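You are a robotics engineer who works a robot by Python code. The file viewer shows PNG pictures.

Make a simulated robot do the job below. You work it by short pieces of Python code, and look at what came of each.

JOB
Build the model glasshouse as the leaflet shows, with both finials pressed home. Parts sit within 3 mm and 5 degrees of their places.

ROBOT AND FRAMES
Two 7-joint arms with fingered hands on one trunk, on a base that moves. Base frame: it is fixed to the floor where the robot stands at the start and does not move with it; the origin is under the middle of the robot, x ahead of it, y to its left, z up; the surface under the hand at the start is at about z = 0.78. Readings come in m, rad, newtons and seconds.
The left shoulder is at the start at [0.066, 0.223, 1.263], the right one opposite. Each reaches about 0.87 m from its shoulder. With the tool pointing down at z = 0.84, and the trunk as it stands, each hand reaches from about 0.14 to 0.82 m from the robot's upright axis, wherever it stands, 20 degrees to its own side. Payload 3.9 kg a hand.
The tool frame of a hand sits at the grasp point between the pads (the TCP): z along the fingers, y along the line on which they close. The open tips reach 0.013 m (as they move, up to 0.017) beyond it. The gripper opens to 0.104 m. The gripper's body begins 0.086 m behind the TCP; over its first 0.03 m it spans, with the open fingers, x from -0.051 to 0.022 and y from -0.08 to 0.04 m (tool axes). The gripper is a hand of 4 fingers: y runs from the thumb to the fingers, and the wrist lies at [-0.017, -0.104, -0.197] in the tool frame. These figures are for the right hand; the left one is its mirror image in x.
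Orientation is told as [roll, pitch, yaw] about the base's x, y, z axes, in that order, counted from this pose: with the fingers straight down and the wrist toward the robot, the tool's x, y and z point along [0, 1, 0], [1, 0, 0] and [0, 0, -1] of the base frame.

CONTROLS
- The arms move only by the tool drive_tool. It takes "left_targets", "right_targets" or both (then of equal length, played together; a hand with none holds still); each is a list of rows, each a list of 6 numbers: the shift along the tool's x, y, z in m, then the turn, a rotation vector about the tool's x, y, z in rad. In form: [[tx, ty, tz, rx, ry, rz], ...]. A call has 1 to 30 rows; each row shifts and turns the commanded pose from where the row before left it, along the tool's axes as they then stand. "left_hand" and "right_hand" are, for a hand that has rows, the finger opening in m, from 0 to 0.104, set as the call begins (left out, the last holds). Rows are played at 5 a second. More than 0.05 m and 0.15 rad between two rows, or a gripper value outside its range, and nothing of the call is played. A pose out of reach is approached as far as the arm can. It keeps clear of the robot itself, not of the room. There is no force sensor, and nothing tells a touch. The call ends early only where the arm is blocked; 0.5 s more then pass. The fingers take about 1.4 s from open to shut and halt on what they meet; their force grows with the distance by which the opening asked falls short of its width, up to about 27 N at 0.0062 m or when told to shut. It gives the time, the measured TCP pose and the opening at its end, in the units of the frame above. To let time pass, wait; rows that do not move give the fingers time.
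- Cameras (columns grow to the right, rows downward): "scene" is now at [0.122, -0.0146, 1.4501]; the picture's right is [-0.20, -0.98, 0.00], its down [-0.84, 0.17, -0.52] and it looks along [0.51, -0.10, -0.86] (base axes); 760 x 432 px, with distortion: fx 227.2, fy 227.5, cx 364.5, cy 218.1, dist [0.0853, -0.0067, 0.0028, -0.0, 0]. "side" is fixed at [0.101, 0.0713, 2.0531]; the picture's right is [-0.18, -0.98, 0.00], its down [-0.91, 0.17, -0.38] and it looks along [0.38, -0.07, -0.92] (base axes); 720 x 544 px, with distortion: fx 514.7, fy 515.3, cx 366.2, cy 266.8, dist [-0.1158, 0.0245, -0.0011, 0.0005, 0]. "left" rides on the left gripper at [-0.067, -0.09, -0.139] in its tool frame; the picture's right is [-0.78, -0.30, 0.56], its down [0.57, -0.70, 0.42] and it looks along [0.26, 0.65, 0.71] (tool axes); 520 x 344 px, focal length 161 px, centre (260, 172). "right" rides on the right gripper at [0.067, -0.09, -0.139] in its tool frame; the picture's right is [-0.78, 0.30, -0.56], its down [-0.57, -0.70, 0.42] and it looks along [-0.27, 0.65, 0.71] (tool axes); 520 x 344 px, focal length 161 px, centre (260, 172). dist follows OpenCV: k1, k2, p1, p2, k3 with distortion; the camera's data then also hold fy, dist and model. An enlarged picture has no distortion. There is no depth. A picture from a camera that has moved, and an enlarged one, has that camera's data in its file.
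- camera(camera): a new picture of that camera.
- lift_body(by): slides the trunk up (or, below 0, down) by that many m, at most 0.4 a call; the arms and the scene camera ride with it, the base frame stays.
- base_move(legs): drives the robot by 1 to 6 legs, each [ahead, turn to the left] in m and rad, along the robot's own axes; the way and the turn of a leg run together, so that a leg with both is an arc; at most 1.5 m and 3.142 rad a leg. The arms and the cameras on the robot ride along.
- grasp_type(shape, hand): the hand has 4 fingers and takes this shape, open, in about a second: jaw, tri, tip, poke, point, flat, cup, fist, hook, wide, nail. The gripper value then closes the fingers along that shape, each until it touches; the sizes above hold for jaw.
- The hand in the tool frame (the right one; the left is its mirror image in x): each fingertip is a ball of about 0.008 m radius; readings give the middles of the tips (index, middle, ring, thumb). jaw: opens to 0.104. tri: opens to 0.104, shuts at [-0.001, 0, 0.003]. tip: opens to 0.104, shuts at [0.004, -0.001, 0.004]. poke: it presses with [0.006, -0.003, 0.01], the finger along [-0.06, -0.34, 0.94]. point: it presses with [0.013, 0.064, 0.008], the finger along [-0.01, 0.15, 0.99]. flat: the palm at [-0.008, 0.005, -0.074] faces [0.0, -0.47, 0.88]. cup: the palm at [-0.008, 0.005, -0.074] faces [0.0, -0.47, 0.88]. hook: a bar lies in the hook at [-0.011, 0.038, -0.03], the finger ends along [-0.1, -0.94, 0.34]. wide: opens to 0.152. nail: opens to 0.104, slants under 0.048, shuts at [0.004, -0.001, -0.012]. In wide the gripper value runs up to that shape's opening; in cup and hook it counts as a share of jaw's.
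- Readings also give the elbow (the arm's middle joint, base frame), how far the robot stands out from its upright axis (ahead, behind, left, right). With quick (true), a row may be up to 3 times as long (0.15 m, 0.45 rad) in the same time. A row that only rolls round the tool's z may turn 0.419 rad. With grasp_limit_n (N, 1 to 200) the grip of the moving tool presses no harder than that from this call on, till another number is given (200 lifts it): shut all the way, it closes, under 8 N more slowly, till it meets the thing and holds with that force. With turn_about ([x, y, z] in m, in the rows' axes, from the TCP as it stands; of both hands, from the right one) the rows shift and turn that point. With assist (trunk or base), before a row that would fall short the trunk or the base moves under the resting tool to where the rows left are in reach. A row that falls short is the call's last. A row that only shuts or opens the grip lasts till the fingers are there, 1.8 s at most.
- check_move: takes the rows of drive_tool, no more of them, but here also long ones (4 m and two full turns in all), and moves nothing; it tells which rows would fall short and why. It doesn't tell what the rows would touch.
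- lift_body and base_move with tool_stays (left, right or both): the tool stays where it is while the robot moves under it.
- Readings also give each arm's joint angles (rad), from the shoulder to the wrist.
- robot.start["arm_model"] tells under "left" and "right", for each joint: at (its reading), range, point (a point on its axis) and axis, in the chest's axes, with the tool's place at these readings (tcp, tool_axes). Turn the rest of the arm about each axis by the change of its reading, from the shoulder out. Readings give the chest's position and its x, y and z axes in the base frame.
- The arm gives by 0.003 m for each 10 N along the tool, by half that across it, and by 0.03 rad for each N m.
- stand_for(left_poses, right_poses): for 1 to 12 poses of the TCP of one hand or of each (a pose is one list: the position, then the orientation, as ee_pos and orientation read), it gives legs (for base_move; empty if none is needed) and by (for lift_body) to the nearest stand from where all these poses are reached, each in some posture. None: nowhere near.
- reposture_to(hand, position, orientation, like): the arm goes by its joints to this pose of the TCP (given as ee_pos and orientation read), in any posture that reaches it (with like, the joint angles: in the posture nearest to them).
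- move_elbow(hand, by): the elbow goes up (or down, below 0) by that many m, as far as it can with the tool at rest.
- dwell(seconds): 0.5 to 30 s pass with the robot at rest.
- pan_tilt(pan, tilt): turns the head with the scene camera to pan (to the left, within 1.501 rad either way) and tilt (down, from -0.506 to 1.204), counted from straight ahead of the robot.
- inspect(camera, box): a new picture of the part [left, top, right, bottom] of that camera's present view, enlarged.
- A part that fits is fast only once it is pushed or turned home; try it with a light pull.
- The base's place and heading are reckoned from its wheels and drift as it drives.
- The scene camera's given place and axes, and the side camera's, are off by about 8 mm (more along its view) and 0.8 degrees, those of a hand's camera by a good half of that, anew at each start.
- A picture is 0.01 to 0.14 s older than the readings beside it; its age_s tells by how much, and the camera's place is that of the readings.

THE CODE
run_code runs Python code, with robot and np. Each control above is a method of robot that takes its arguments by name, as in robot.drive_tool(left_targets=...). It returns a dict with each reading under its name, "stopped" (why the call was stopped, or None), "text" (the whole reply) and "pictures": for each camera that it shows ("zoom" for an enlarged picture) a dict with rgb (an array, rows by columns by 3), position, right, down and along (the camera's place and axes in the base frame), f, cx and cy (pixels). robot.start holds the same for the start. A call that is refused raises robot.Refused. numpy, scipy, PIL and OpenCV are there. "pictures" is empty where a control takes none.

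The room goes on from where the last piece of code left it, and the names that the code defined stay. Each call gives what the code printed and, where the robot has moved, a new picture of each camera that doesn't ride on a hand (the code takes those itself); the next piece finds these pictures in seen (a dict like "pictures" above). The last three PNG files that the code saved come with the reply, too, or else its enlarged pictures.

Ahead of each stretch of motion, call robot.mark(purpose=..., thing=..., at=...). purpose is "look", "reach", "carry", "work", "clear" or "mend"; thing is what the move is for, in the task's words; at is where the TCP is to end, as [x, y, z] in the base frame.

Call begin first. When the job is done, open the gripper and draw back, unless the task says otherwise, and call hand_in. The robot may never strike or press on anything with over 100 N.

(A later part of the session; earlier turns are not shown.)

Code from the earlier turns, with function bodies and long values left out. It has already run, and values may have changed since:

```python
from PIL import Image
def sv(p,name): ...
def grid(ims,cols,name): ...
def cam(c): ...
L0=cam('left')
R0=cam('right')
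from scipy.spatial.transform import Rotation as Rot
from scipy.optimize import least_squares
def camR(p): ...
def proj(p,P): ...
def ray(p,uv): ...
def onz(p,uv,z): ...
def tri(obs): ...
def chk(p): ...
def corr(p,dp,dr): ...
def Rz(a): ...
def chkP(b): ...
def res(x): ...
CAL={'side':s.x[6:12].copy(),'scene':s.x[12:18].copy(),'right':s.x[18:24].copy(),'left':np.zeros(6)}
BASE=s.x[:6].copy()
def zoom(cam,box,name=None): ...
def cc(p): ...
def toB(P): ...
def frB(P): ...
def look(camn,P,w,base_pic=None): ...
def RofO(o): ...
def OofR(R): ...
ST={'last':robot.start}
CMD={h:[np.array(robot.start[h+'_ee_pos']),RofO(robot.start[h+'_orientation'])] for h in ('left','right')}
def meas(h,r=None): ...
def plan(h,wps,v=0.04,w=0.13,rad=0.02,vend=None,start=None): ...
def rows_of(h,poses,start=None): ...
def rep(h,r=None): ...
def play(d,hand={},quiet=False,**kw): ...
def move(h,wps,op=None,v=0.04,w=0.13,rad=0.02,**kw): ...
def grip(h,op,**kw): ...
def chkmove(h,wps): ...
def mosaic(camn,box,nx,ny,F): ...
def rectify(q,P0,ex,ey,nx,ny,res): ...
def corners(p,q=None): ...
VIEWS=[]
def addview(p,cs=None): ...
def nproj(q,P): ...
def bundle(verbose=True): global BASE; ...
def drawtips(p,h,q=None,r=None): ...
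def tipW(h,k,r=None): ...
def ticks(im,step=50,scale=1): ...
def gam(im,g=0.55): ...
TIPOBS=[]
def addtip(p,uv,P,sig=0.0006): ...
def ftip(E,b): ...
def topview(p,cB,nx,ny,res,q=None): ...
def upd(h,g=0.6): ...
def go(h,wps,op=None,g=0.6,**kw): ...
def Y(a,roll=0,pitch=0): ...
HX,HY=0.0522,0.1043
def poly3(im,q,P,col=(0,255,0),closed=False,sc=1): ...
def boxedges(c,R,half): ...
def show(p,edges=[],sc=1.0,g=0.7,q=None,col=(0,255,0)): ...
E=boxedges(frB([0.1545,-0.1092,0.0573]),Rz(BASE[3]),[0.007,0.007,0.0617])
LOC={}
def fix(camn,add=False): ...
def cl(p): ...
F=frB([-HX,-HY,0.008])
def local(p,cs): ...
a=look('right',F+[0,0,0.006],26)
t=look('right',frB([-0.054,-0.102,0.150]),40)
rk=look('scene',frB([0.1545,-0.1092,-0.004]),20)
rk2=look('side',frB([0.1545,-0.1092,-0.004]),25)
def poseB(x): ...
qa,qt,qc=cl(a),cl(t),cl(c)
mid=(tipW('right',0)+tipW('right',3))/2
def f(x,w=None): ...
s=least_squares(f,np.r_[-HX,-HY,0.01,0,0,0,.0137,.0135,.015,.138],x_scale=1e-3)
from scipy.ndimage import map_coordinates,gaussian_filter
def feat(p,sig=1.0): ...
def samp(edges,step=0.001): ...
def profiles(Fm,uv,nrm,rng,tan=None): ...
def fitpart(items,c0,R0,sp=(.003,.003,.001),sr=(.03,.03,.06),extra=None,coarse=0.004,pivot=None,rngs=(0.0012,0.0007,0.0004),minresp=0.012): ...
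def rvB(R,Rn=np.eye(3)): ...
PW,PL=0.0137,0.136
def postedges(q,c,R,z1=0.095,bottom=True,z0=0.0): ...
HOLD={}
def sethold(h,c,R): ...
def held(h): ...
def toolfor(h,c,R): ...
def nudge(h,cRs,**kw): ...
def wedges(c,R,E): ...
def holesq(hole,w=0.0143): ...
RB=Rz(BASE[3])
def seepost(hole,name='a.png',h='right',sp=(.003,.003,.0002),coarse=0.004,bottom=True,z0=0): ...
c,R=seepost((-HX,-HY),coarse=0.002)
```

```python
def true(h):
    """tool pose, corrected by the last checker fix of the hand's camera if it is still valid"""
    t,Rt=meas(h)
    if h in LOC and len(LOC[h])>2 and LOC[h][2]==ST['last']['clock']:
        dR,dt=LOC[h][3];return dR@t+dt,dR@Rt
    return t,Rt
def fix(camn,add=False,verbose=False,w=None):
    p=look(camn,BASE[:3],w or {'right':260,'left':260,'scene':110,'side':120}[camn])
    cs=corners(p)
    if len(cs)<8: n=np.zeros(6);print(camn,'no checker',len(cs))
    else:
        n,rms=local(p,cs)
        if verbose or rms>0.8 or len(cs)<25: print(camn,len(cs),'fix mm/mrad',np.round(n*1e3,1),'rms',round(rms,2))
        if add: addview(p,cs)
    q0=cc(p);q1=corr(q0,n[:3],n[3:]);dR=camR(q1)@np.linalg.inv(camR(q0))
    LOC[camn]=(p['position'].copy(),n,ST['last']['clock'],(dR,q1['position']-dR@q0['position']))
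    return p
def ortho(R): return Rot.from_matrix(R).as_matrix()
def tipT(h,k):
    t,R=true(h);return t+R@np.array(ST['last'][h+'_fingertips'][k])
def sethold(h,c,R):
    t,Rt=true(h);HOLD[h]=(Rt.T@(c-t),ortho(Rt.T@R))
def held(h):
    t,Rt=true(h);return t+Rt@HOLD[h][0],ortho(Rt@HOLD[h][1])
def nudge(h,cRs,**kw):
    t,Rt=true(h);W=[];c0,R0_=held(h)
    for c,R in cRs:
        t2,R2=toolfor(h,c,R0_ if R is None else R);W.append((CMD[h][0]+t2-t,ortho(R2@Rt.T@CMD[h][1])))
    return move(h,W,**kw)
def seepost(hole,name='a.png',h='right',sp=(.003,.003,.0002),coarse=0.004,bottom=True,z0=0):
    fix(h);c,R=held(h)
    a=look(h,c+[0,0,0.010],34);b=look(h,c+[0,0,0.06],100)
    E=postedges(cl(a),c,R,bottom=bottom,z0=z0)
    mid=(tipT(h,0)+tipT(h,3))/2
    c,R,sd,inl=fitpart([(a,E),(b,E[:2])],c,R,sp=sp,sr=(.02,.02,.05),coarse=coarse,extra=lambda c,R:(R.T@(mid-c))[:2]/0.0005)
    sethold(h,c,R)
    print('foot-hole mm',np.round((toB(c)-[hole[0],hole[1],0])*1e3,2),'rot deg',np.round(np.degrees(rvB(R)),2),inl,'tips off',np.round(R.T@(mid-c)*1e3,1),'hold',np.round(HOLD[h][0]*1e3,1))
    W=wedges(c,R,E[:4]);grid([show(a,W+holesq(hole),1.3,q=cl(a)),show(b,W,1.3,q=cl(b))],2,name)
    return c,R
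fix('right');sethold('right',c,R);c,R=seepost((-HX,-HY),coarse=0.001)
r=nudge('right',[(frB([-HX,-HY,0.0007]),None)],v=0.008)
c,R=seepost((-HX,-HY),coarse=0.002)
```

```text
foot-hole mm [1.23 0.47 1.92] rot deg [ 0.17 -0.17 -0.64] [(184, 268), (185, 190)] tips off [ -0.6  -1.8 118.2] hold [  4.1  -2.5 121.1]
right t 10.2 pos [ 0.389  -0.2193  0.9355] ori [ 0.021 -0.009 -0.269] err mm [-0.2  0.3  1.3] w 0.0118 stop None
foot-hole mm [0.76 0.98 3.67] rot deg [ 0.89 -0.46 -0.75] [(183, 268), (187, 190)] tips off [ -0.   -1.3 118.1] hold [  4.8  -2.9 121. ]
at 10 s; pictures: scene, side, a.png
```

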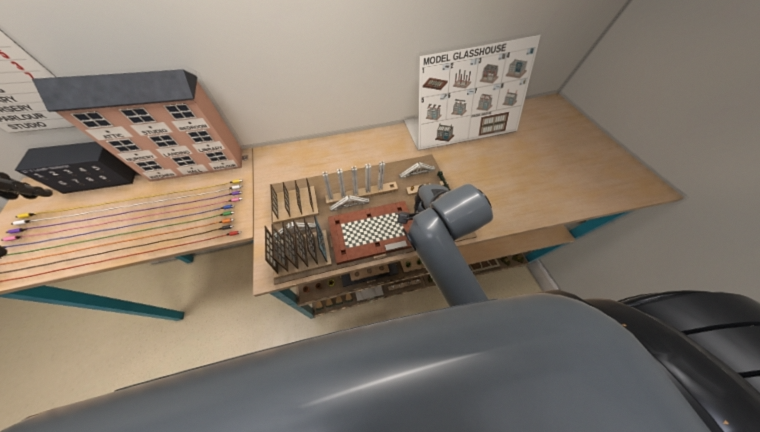

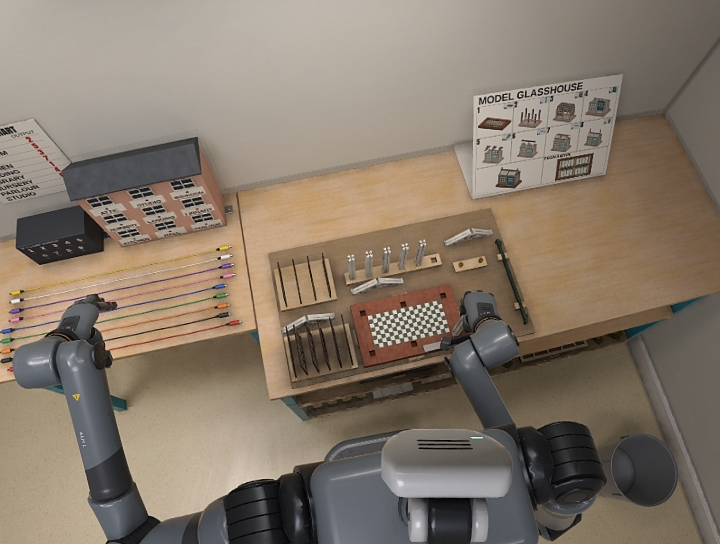

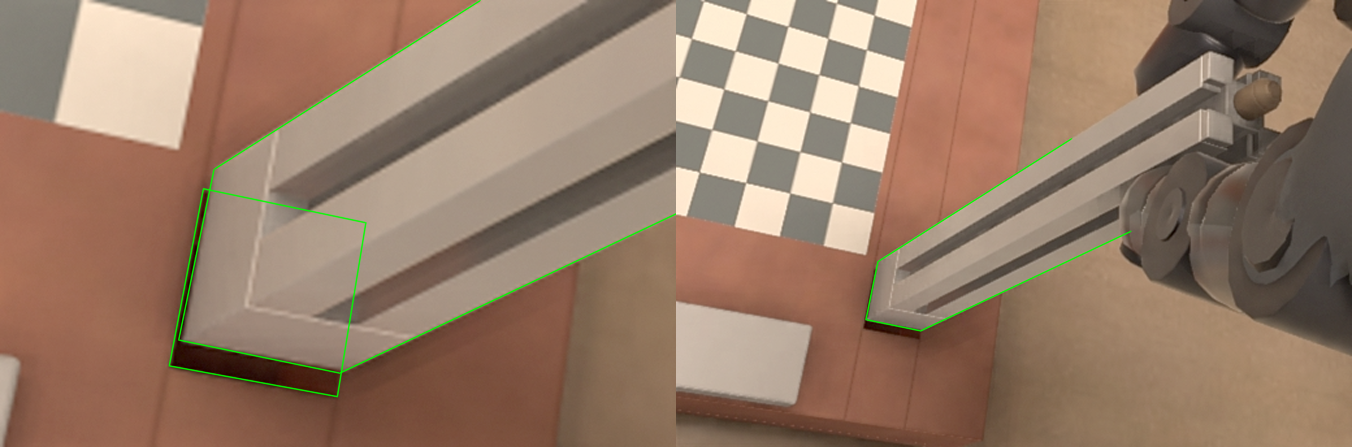

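```python
def cornersMulti(camn,w,pts):
    CS=[]
    for P in pts:
        p=look(camn,frB(P),w);CS.append(corners(p))
    return p,np.vstack(CS)
for w in (260,250,200,170):
    p=look('right',BASE[:3],w);cs=corners(p);n,rms=local(p,cs);print(w,p['f'],p['cx'],p['cy'],len(cs),np.round(n*1e3,2),round(rms,2))
for w in (90,80):
    p,cs=cornersMulti('right',w,[(x,y,0) for x in(-0.02,0.02) for y in(-0.07,-0.025,0.02,0.065)]);n,rms=local(p,cs);print(w,len(cs),np.round(n*1e3,2),round(rms,2))
q=corr(cc(p),n[:3],n[3:]);P=chkP(BASE)[cs[:,0].astype(int)]
d=(nproj(q,P)-cs[:,1:])*1e3*0.28
for i in range(7): print(np.round([d[cs[:,0]==i*17+j,0].mean() if (cs[:,0]==i*17+j).any() else np.nan for j in range(17)],2))
Image.fromarray(look('side',F,22)['rgb']).save('a.png')
```

```text
260 321.3 460.6 167.4 119 [ 0.71 -1.17 -0.21  1.15 -0.51  1.88] 0.53
250 334.1 468.6 167.2 119 [ 0.69 -1.14 -0.19  1.26 -0.47  1.92] 0.47
200 417.6 520.8 166.2 119 [ 0.63 -1.05 -0.22  1.32 -0.17  2.14] 0.42
170 491.2 566.7 165.1 117 [ 0.78 -1.14 -0.18  1.19 -0.73  2.02] 0.36
90 434 [ 0.95 -1.07 -0.03  1.37 -1.48  2.14] 0.31
80 362 [ 0.92 -0.67 -0.1   2.37 -1.23  2.88] 0.35
[ 0.06  0.01 -0.03  0.06 -0.02 -0.06  0.1  -0.   -0.06  0.1  -0.   -0.08  0.05 -0.01 -0.19  0.08 -0.08]
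[ 0.07 -0.   -0.04  0.05  0.01 -0.08  0.08 -0.01 -0.07  0.07 -0.02 -0.1   0.03 -0.01 -0.17  0.07 -0.1 ]
[ 0.05 -0.03 -0.07  0.03 -0.   -0.11  0.06 -0.02 -0.08  0.07 -0.02 -0.11  0.03 -0.02 -0.17  0.06 -0.09]
[ 0.05 -0.02 -0.04  0.06  0.05 -0.05  0.11  0.03 -0.03  0.12  0.03 -0.03  0.1   0.07 -0.07  0.17  0.03]
[ 0.04 -0.03 -0.06  0.03  0.   -0.07  0.09  0.01 -0.03  0.11  0.02 -0.04  0.09  0.05 -0.09  0.14  0.01]
[-0.   -0.06 -0.08  0.01 -0.03 -0.08  0.07 -0.02 -0.05  0.09 -0.   -0.06  0.05  0.03 -0.1   0.13  0.  ]
[-0.   -0.05 -0.09 -0.01 -0.04 -0.08  0.06 -0.03 -0.07  0.05 -0.01 -0.07  0.04  0.01 -0.09  0.1  -0.  ]
at 10 s; pictures: a.png
```

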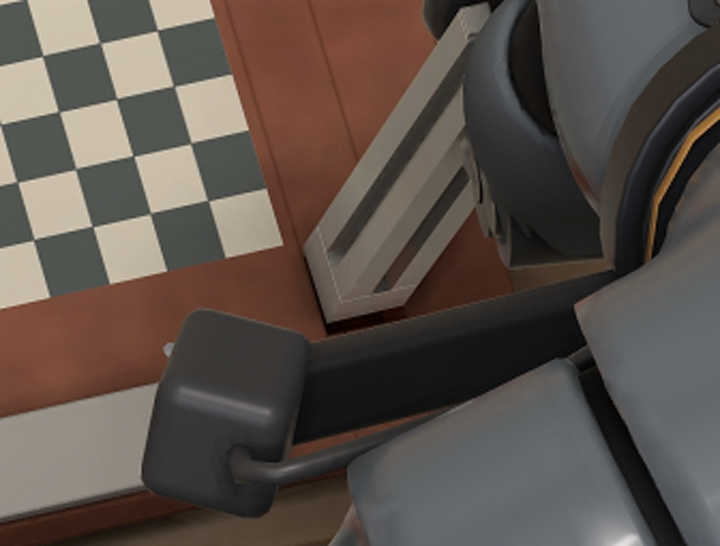

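```python
def fix(camn,add=False,verbose=False,w=None):
    p=look(camn,BASE[:3],w or {'right':190,'left':190,'scene':110,'side':120}[camn])
    cs=corners(p)
    if camn in('left','right'):
        p2=look(camn,frB([0,-0.05,0]),130);p3=look(camn,frB([0,0.05,0]),130);cs=np.vstack([cs,corners(p2),corners(p3)])
    if len(cs)<8: n=np.zeros(6);print(camn,'no checker',len(cs))
    else:
        n,rms=local(p,cs)
        if verbose or rms>0.8 or len(cs)<25: print(camn,len(cs),'fix mm/mrad',np.round(n*1e3,1),'rms',round(rms,2))
        if add: addview(p,cs[::2])
    q0=cc(p);q1=corr(q0,n[:3],n[3:]);dR=camR(q1)@np.linalg.inv(camR(q0))
    LOC[camn]=(p['position'].copy(),n,ST['last']['clock'],(dR,q1['position']-dR@q0['position']))
    return p
fix('right');print('true',true('right')[0],'cmd',CMD['right'][0])
HOLD['right']=(np.array([0.0045,-0.0025,0.1243]),HOLD['right'][1])
robot.mark(purpose='mend',thing='post 1',at=(CMD['right'][0]+[0,0,0.0035]).tolist())
r=move('right',[(CMD['right'][0]+[0,0,0.0035],None)],v=0.008)
c,R=seepost((-HX,-HY),coarse=0.003);print('true',true('right')[0],'cmd',CMD['right'][0],r['right_fingertips'])
```

```text
true [ 0.3901 -0.2193  0.9365] cmd [ 0.3892 -0.2196  0.9342]
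right t 10.6 pos [ 0.3885 -0.2196  0.9364] ori [ 0.018 -0.01  -0.268] err mm [-0.7 -0.  -1.3] w 0.0118 stop None
foot-hole mm [ 0.63 -0.93  0.45] rot deg [-0.18 -0.49 -0.89] [(127, 268), (142, 190)] tips off [ -1.1  -2.4 121.2] hold [  4.5  -1.6 124.1]
true [ 0.3888 -0.22    0.9365] cmd [ 0.3892 -0.2196  0.9377] [[0.0083, 0.0097, 0.0028], [-0.0108, -0.002, -0.0568], [-0.0297, -0.0035, -0.0651], [0.0002, -0.0132, 0.003]]
at 11 s; pictures: scene, side, a.png
```

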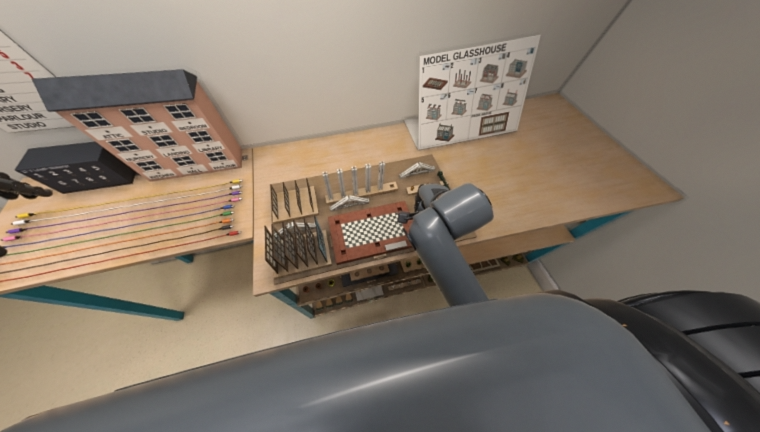

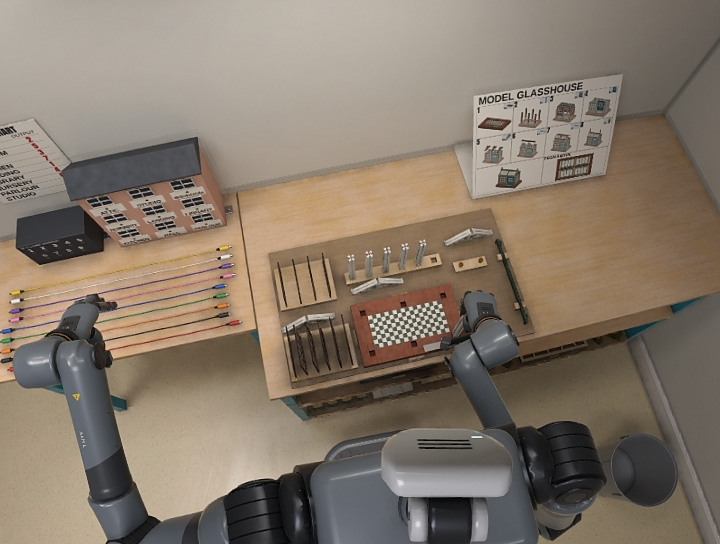

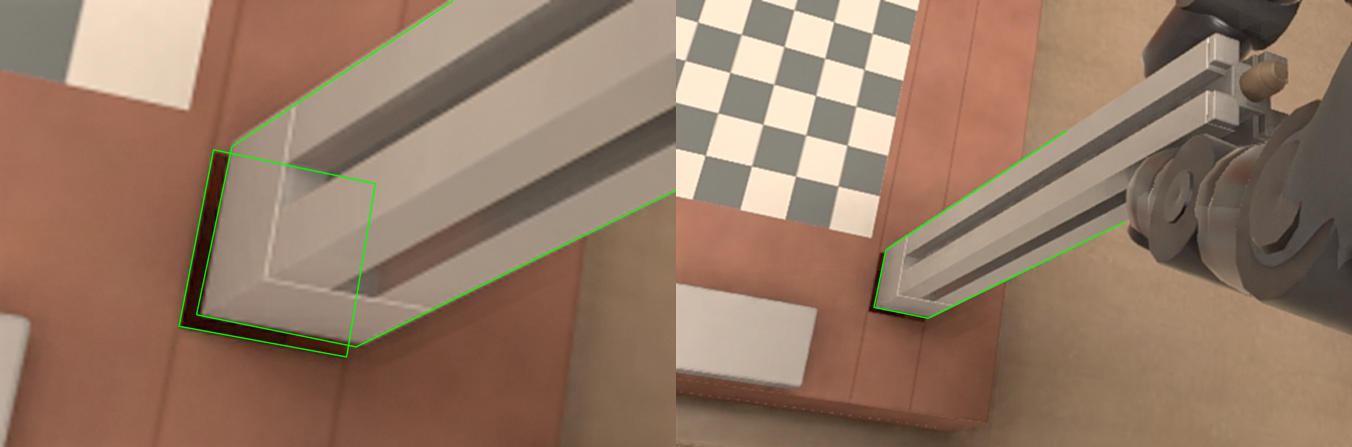

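```python
def rowsHeld(h,cRs,op=None,**kw):
    t,Rt=true(h);W=[]
    for c,R in cRs:
        t2,R2=toolfor(h,c,R);W.append((CMD[h][0]+t2-t,ortho(R2@Rt.T@CMD[h][1])))
    return play({h:W},{h:op},**kw)
TL=np.radians(5)
def lean(k): return Rz(BASE[3])@Rot.from_rotvec([-TL*k,-TL*k,0]).as_matrix()
def hp(hole,d,z): return frB([hole[0]+d*1e-3,hole[1]-d*1e-3,z*1e-3])
hole=(-HX,-HY)
robot.mark(purpose='carry',thing='post 1',at=toolfor('right',hp(hole,0,-14.5),lean(0))[0].tolist())
r=rowsHeld('right',[(hp(hole,1.2,2.0),lean(0.3)),(hp(hole,1.3,2.5),lean(0.7)),(hp(hole,1.3,1.8),lean(1))])
c,R=seepost(hole,coarse=0.003);print('true',true('right')[0],'cmd',CMD['right'][0])
```

```text
right t 11.6 pos [ 0.3794 -0.209   0.9389] ori [-0.039 -0.101 -0.251] err mm [-0.4  0.9  0.2] w 0.0118 stop None
foot-hole mm [0.08 0.24 4.05] rot deg [-4.18 -4.26 -0.76] [(174, 268), (158, 190)] tips off [  1.2  -0.9 120.8] hold [  3.4  -4.2 123.7]
true [ 0.3821 -0.2089  0.9396] cmd [ 0.3798 -0.2099  0.9387]
at 12 s; pictures: scene, side, a.png
```

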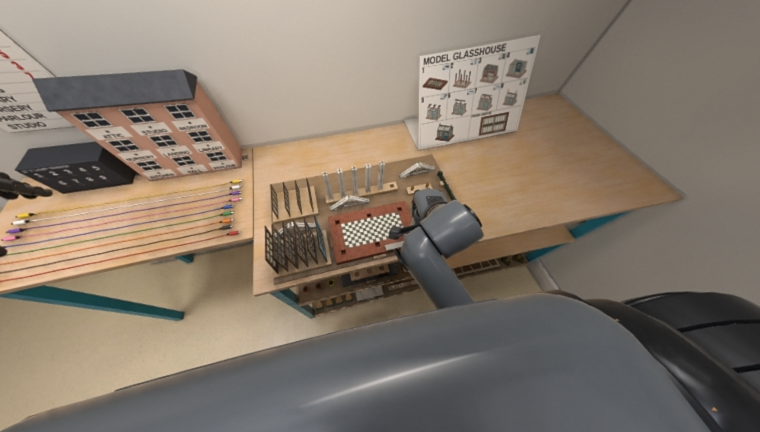

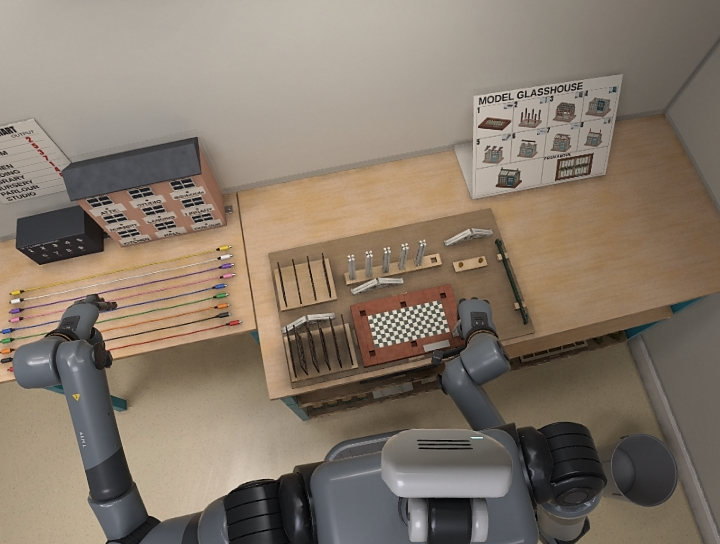

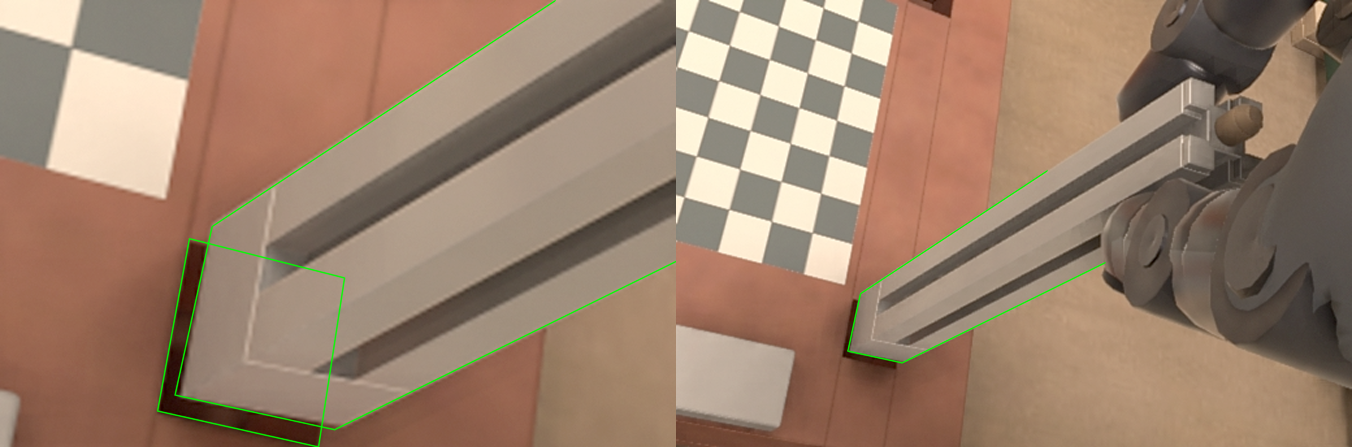

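```python
p=fix('right',verbose=True)
print(p['position'],camR(p)); t,Rt=meas('right');print('cam in tool',Rt.T@(p['position']-t),Rot.from_matrix(Rt.T@camR(p)).as_rotvec())
t0,Rt0=meas('right',robot.start);print('start',Rt0.T@(R0['position']-t0),Rot.from_matrix(Rt0.T@camR(R0)).as_rotvec())
for v in VIEWS[2:]: print(v['position'])
import glob,os
fs=sorted(glob.glob('*_zoom.png'),key=os.path.getmtime);print(len(fs),fs[-3:],Image.open(fs[-1]).info)
sd_=look('side',F,22);fix('side');fix('scene');sc_=look('scene',F,22)
E=postedges(cl(sd_),c,R);W=wedges(c,R,E[:4])
grid([show(sd_,W+holesq(hole),q=cl(sd_)),show(sc_,W+holesq(hole),q=cl(sc_)),p['rgb']],2,'a.png')
```

```text
right 287 fix mm/mrad [ 0.8 -2.4  1.2  0.7 -1.6  0.9] rms 0.42
[ 0.297  -0.1131  1.0646] [[ 0.0401 -0.7831  0.6206]
 [-0.7885 -0.4062 -0.4618]
 [ 0.6137 -0.4709 -0.6338]]
cam in tool [ 0.0671 -0.0904 -0.1382] [-0.6292  0.8208  2.4413]
start [ 0.0679 -0.0881 -0.1381] [-0.628   0.8185  2.4432]
[ 0.3776 -0.1928  1.2419]
[ 0.5129 -0.1488  1.1109]
[ 0.3193 -0.1298  1.0851]
Traceback (most recent call last):
  File "code27", line 7, in <module>
    fs=sorted(glob.glob('*_zoom.png'),key=os.path.getmtime);print(len(fs),fs[-3:],Image.open(fs[-1]).info)
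                                                                                             ~~^^^^
IndexError: list index out of range
at 12 s; pictures: 274_zoom.png, 276_zoom.png, 278_zoom.png
```

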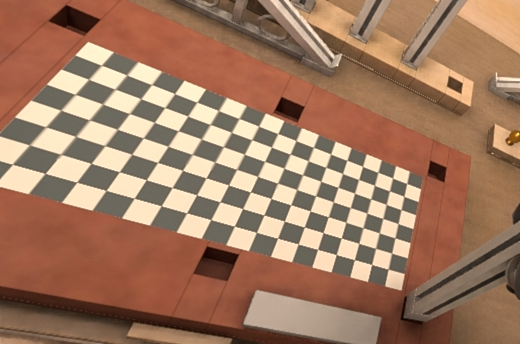

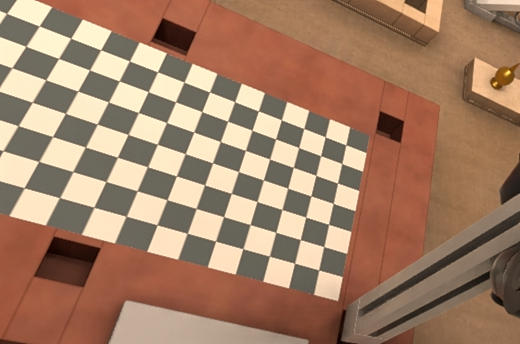

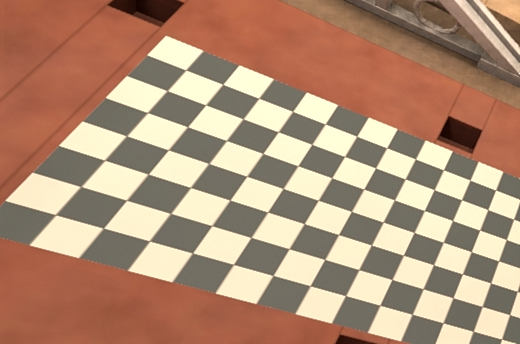

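```python
def camtool(p,h,r=None):
    t,Rt=meas(h,r);return Rt.T@(p['position']-t),Rot.from_matrix(Rt.T@camR(p))
pl=cam('left')
m=Rot.concatenate([camtool(p,'right')[1],camtool(R0,'right',robot.start)[1]]).mean()
ml=Rot.concatenate([camtool(pl,'left')[1],camtool(L0,'left',robot.start)[1]]).mean()
print(m.as_matrix().T,'\n',ml.as_matrix().T,camtool(pl,'left')[0])
Mx=np.diag([-1,1,1.]);mlm=Mx@ml.as_matrix()@Mx
mr=Rot.concatenate([m,Rot.from_matrix(mlm)]).mean().as_matrix()
MOUNT={'right':(np.array([0.067,-0.09,-0.139]),mr),'left':(np.array([-0.067,-0.09,-0.139]),Mx@mr@Mx)}
def setpose(p,pos,R): p['position']=pos;p['right'],p['down'],p['along']=R.T
def blend(p,h,t,Rt,w=0.5):
    pm,Rm=MOUNT[h];R=Rot.concatenate([Rot.from_matrix(camR(p)),Rot.from_matrix(Rt@Rm)]).mean([1-w,w]).as_matrix()
    setpose(p,(1-w)*p['position']+w*(t+Rt@pm),R)
def zoom(cam,box,name=None):
    r=robot.inspect(camera=cam,box=[float(v) for v in box])
    p=dict(r['pictures']['zoom']); p['cam']=cam
    if cam in MOUNT: blend(p,cam,*meas(cam))
    if name: sv(p,name)
    return p
t1,R1_=np.array([0.6045,-0.2144,0.9699]),RofO([-0.002,0.002,0.034])
for v,n,P,sg in TIPOBS:
    if v['cam']=='right': blend(v,'right',t1,R1_,1.0)
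blend(VIEWS[2],'right',*meas('right',robot.start));blend(VIEWS[3],'right',t1,R1_);blend(VIEWS[4],'right',np.array([0.3891,-0.2148,0.9471]),RofO([0,-0.002,-0.235]))
def toolfromcam(h,q):
    pm,Rm=MOUNT[h];e=CAL[h];Rt=ortho(camR(q)@(Rm@Rot.from_rotvec(e[3:]).as_matrix()).T);return q['position']-Rt@(pm+Rm@e[:3]),Rt
def true(h):
    if h in LOC and LOC[h][2]==ST['last']['clock']: return LOC[h][3]
    return meas(h)
def fix(camn,add=False,verbose=False,w=None):
    p=look(camn,BASE[:3],w or {'right':190,'left':190,'scene':110,'side':120}[camn])
    cs=corners(p)
    if camn in('left','right'):
        p2=look(camn,frB([0,-0.05,0]),130);p3=look(camn,frB([0,0.05,0]),130);cs=np.vstack([cs,corners(p2),corners(p3)])
    if len(cs)<8: n=np.zeros(6);print(camn,'no checker',len(cs))
    else:
        n,rms=local(p,cs)
        if verbose or rms>0.8 or len(cs)<25: print(camn,len(cs),'fix mm/mrad',np.round(n*1e3,1),'rms',round(rms,2))
        if add: addview(p,cs[::2])
    q1=corr(cc(p),n[:3],n[3:])
    LOC[camn]=(p['position'].copy(),n,ST['last']['clock'],toolfromcam(camn,q1) if camn in MOUNT else None)
    return p
fix('right',add=True,verbose=True);s=bundle();print(s.x[30:].reshape(-1,6)*1e3,ftip(CAL,BASE));RB=Rz(BASE[3])
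HOLD['right']=(np.array([0.0041,-0.0025,0.1243]),HOLD['right'][1])
c,R=seepost(hole,coarse=0.003);print('true',true('right')[0],'cmd',CMD['right'][0],meas('right')[0])
sd_=look('side',F,22);fix('side');fix('scene');sc_=look('scene',F,22)
E=postedges(cl(sd_),c,R);W=wedges(c,R,E[:4])
grid([show(sd_,W+holesq(hole),q=cl(sd_)),show(sc_,W+holesq(hole),q=cl(sc_))],2,'b.png')
```

```text
[[-0.7766  0.2954 -0.5564]
 [-0.5713 -0.7025  0.4243]
 [-0.2656  0.6474  0.7144]] 
 [[-0.7761 -0.2972  0.5561]
 [ 0.5725 -0.7019  0.4238]
 [ 0.2643  0.6473  0.7149]] [-0.0668 -0.0893 -0.1407]
right 287 fix mm/mrad [ 0.5 -2.1  1.4  0.9 -1.1  1. ] rms 0.41
BASE [ 0.4378 -0.1056  0.811   0.0418] [10.6254 10.5382] sd [0.001  0.0008 0.0015 0.0026] rms 0.7627287774833813
side [-0.0078  0.0047  0.0093  0.0059  0.0113 -0.0023] [0.0025 0.0021 0.003  0.0017 0.0019 0.0024]
scene [ 0.0064  0.0036  0.0001 -0.0142 -0.0104 -0.0014] [0.0016 0.001  0.002  0.0012 0.0017 0.0023]
right [-0.0035  0.0026 -0.0021 -0.0017  0.0002 -0.0025] [0.0005 0.0006 0.0017 0.0018 0.0016 0.002 ]
left [ 0.  0.  0. -0.  0. -0.] [0.003 0.003 0.003 0.005 0.005 0.005]
[[-0.057   0.0117  0.0238  0.0103 -0.1147 -0.0175]
 [-0.0321 -0.0472 -0.0101  0.085  -0.1059 -0.0386]
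 [ 0.161   0.1595 -0.0684 -0.1544 -0.3327 -1.046 ]
 [-0.1038  0.6873 -0.4204  0.2873 -0.1371 -0.3242]
 [-0.1103  0.0622 -0.0201 -1.3695  1.483   0.506 ]
 [-0.0171 -0.7307  0.4519  0.4934 -0.8192  0.5022]] [-0.2378 -0.326  -0.0664  0.3497  0.267  -0.0045  0.6295  0.0115  0.4989  0.0198]
foot-hole mm [-0.03 -0.24  3.87] rot deg [-4.66 -4.6  -0.37] [(157, 268), (147, 190)] tips off [ -0.1  -1.6 121.2] hold [  3.8  -2.3 124.1]
true [ 0.3802 -0.2087  0.9386] cmd [ 0.3798 -0.2099  0.9387] [ 0.3794 -0.209   0.9389]
at 12 s; pictures: a.png, b.png
```

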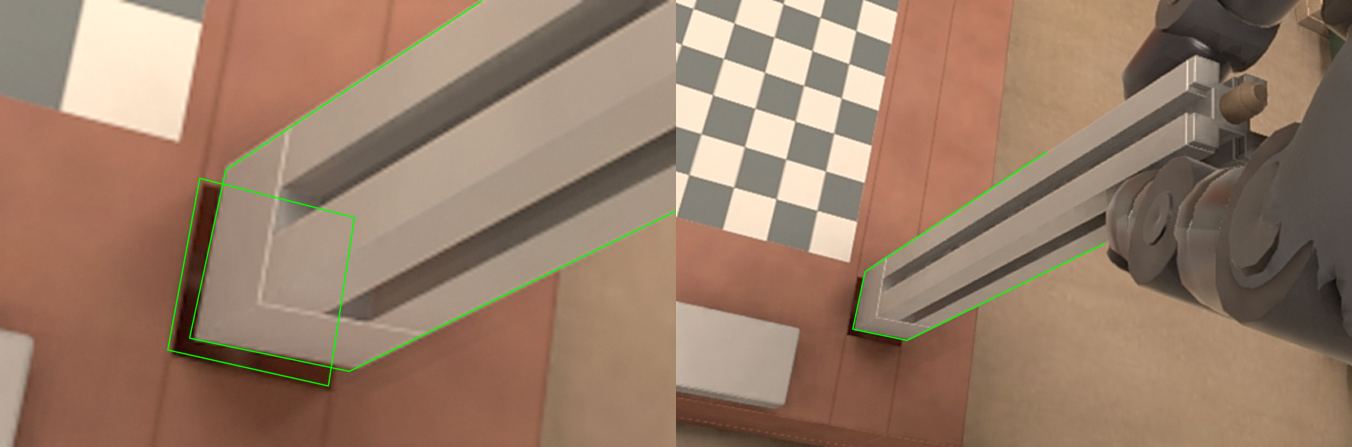

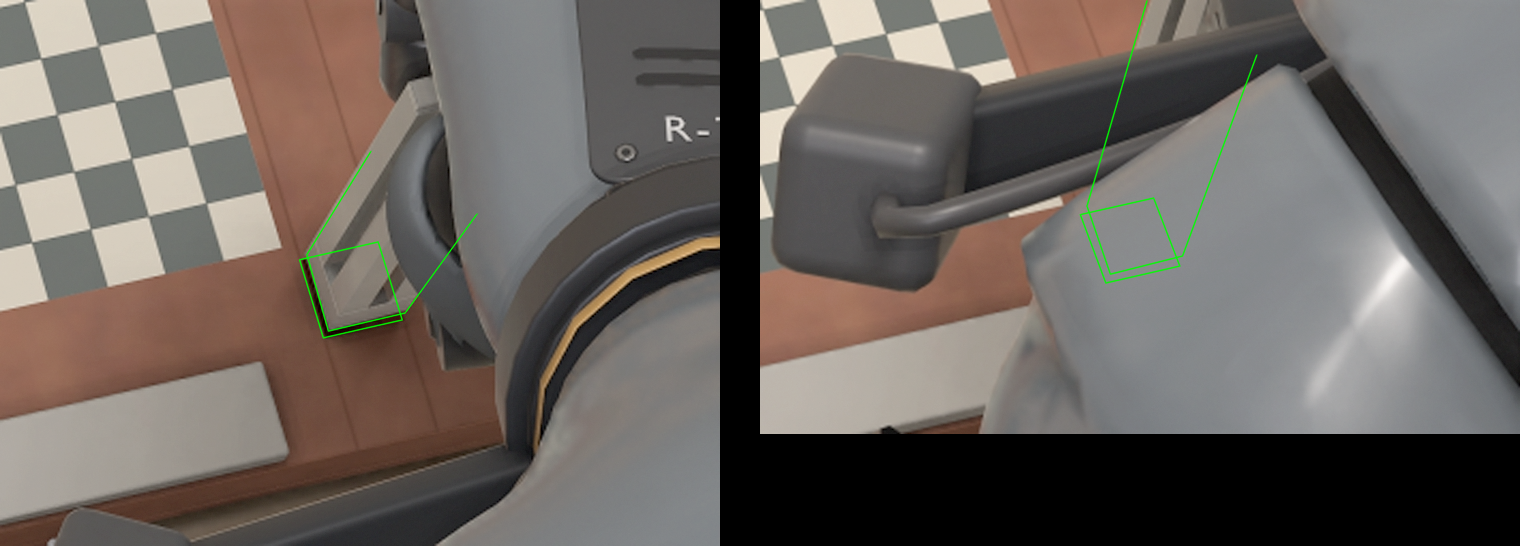

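```python
def setH():
    global HX,HY,RB
    HX=0.0522/0.0105794*BASE[4];HY=0.1043/0.0104918*BASE[5];RB=Rz(BASE[3])
setH();hole=(-HX,-HY);print(hole)
def insert1(hole):
    return rowsHeld('right',[(hp(hole,1.3,2.0),lean(1)),(hp(hole,1.6,0.4),lean(1)),(hp(hole,1.0,-0.2),lean(1)),(hp(hole,-0.6,-0.5),lean(1)),(hp(hole,-2,-0.8),lean(1)),(hp(hole,-2.2,-2.2),lean(0.8)),(hp(hole,-1.5,-4),lean(0.45)),(hp(hole,-0.7,-6),lean(0.1)),(hp(hole,-0.2,-7),lean(0))])
r=insert1(hole)
def peek(hole,name='a.png',h='right'):
    fix(h);c,R=held(h)
    print('foot-hole by the hand',np.round((toB(c)-[hole[0],hole[1],0])*1e3,2),'rot',np.round(np.degrees(rvB(R)),2),'true-cmd',np.round((true(h)[0]-CMD[h][0])*1e3,1))
    a=look(h,frB([*hole,0.005]),34);b=look(h,frB([*hole,0.06]),100)
    W=wedges(c,R,postedges(cl(a),c,R)[:4]);grid([show(a,W+holesq(hole),1.3,q=cl(a)),show(b,W,1.3,q=cl(b))],2,name)
peek(hole)
```

```text
(np.float64(-0.052426781324141296), np.float64(-0.10476164182677254))
right t 13.6 pos [ 0.3884 -0.2185  0.9343] ori [ 0.025 -0.012 -0.246] err mm [-1.4  1.2  6.2] w 0.0126 stop None
foot-hole by the hand [ 1.13  0.46 -1.91] rot [ 0.17 -0.75  0.12] true-cmd [0.1 1.1 5. ]
at 14 s; pictures: scene, side, a.png
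```

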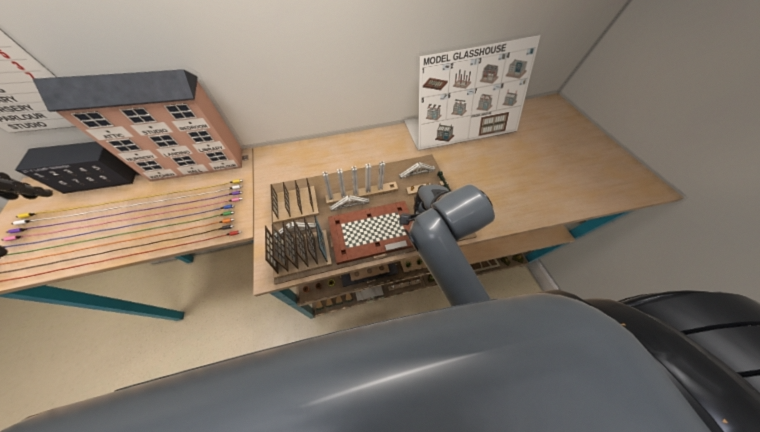

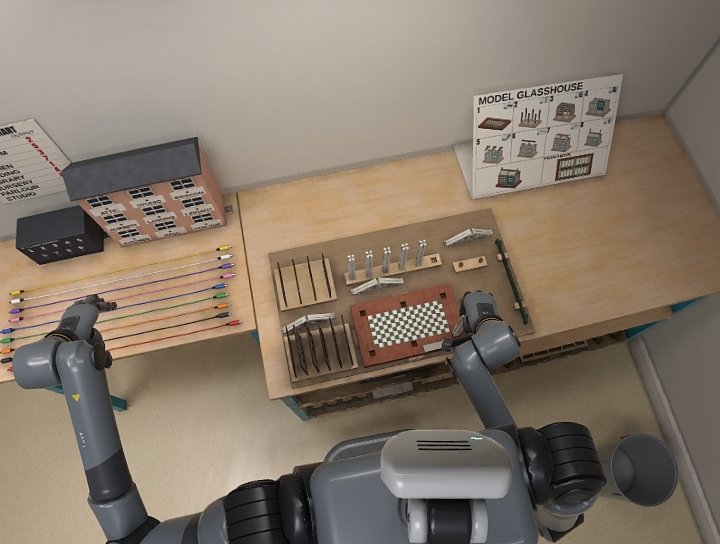

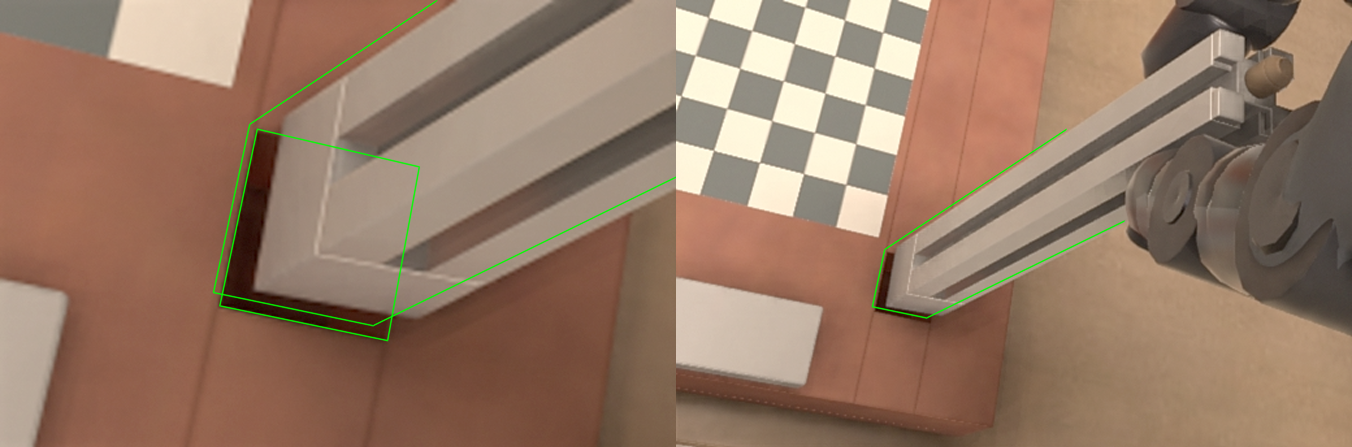

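```python
print(ST['last']['right_fingertips'])
h='right';fix(h)
c0_,R0_=frB([hole[0]+0.0016,hole[1]-0.0024,0]),RB
a=look(h,c0_+[0,0,0.006],26);t=look(h,frB([-0.054,-0.104,0.138]),40);b=look(h,c0_+[0,0,0.06],100)
grid([ticks(gam(a['rgb'],.8),25,1.5),ticks(gam(t['rgb'],.6),25,1.5)],2,'a.png')
mid=(tipT(h,0)+tipT(h,3))/2;print(toB(mid)*1e3)
for PW in (0.0131,0.0134,0.0137,0.014):
    E=postedges(cl(a),c0_,R0_)
    c,R,sd,inl=fitpart([(a,E),(b,E[:2])],c0_,R0_,sp=(.002,.002,.00002),sr=(.02,.02,.05),coarse=0.002,extra=lambda c,R:(R.T@(mid-c))[:2]/0.001)
    print(PW,np.round((toB(c)-[*hole,0])*1e3,2),np.degrees(rvB(R)),inl,R.T@(mid-c)*1e3)
```

```text
[[0.0083, 0.0097, 0.0028], [-0.0108, -0.002, -0.0568], [-0.0297, -0.0035, -0.0651], [0.0002, -0.0132, 0.003]]
[ -53.0183 -106.2668  119.2924]
0.0131 [-0.7   0.59  0.  ] [ 0.8118  0.0409 -0.5089] [(132, 268), (89, 190)] [  0.0392  -0.4022 119.3097]
0.0134 [-0.47  0.47  0.  ] [-0.7619 -0.9194 -0.6118] [(152, 268), (160, 190)] [  1.8206  -3.5515 119.2406]
0.0137 [-0.3   0.36  0.  ] [ 0.3005 -0.0405 -0.1619] [(168, 268), (180, 190)] [ -0.1982  -1.2381 119.3006]
0.014 [ 1.69 -1.95  0.  ] [-0.4496 -0.7244  1.4483] [(174, 274), (185, 190)] [ -0.7764  -0.4485 119.3107]
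at 14 s; pictures: a.png
```

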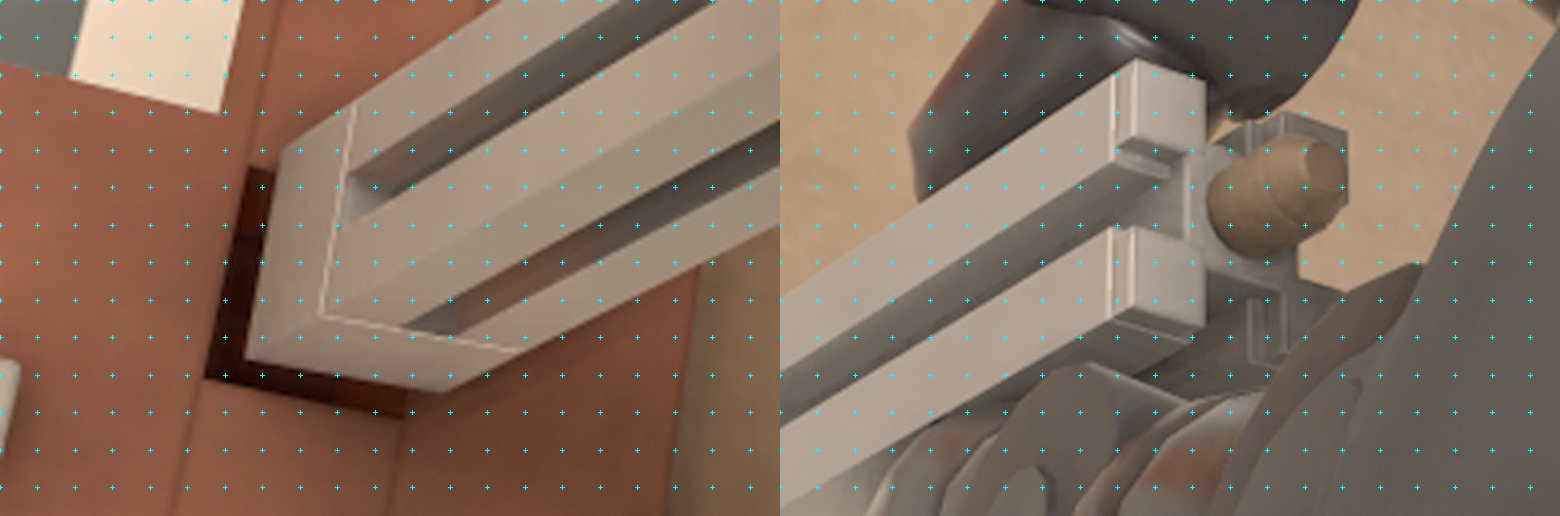

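```python
qa,qt=cl(a),cl(t)
def f(x):
    c0,R=poseB(x);wf,wu,hf,L=x[6:]
    pt=lambda sx,sy,w,z:c0+R@np.array([sx*w/2,sy*w/2,z])
    r=[]
    for q,P,uv,sg in [(qa,pt(1,1,wf,0),(281,150),1.5),(qa,pt(-1,1,wf,0),(244,358),1.5),(qa,pt(-1,-1,wf,0),(446,392),1.5),(qa,pt(1,1,wu,hf),(355,103),1.5),(qa,pt(-1,1,wu,hf),(319,314),1.5),(qa,pt(-1,-1,wu,hf),(519,352),1.5),(qt,pt(1,1,wu,L-.002),(334,73),1.5),(qt,pt(-1,1,wu,L-.002),(327,312),1.5)]:
        r+=list((proj(q,P)[0]*1.5-uv)/sg)
    r+=list((R.T@(mid-c0))[:2]/0.0007)+[x[2]/0.00005]
    return np.array(r)
s=least_squares(f,np.r_[-HX,-HY,0.0,0,0,0,.0137,.0135,.015,.138],x_scale=1e-3)
print(s.x*1e3,np.sqrt(np.diag(np.linalg.inv(s.jac.T@s.jac)))*1e3,np.round(s.fun,1))
c,R=poseB(s.x);print((toB(c)-[*hole,0])*1e3,R.T@(mid-c)*1e3);tt,Rt=true(h);print(Rt.T@(c-tt)*1e3)
for uv in [(205,378),(249,165),(405,419)]: print((toB(onz(qa,np.array(uv)/1.5,BASE[2]))-[*hole,0])*1e3)
Image.fromarray(show(a,wedges(c,R,postedges(qa,c,R)[:4])+holesq(hole),1.3,q=qa)).save('a.png')
```

```text
[ -50.5481 -106.9073    0.0015   -6.8622  -10.2103   31.7717   14.1044   13.7046   13.5155  140.5355] [0.0553 0.06   0.05   3.5261 3.0544 3.9823 0.0888 0.0793 0.2285 0.746 ] [ 0.9 -1.   0.5  0.4 -1.5  0.7  0.2  0.6  0.3  0.4 -0.3 -1.  -0.4 -0.9  0.4  1.  -1.8 -0.2  0. ]
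[ 1.8787 -2.1457  0.0015] [ -1.2437  -0.1192 119.3116]
[  1.5938  -0.7689 122.1845]
[-7.1595  7.0839  0.    ]
[7.0986 7.163  0.    ]
[-7.1331 -7.0225  0.    ]
at 14 s; pictures: a.png
```

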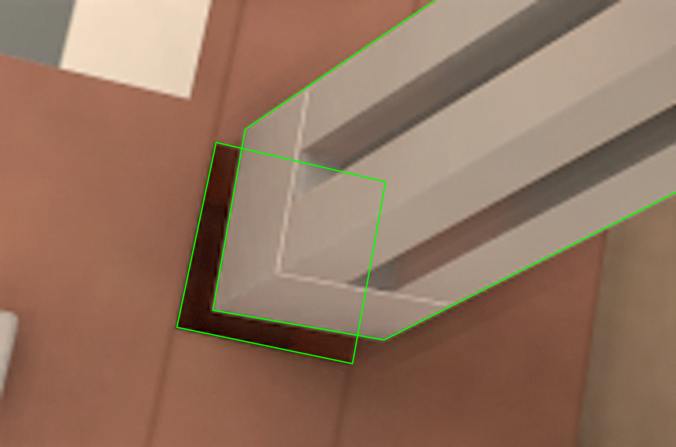

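```python
fix('side',verbose=True);fix('scene',verbose=True)
sd_=look('side',c,16);sc_=look('scene',c,14)
PW=0.014
W=wedges(c,R,postedges(cl(sd_),c,R)[:4])
lf=zoom('side',[514,101,548,130]);lf2=zoom('scene',[445,60,485,90])
grid([show(sd_,W+holesq(hole),q=cl(sd_),g=.6),show(sd_,g=.6),gam(lf['rgb']),gam(lf2['rgb'])],2,'a.png')
```

```text
side 119 fix mm/mrad [ 0.1  0.   0.1  0.  -0.3 -0.4] rms 0.33
scene 118 fix mm/mrad [-0.  -0.   0.   0.  -0.1 -0.1] rms 0.23
at 14 s; pictures: a.png
```

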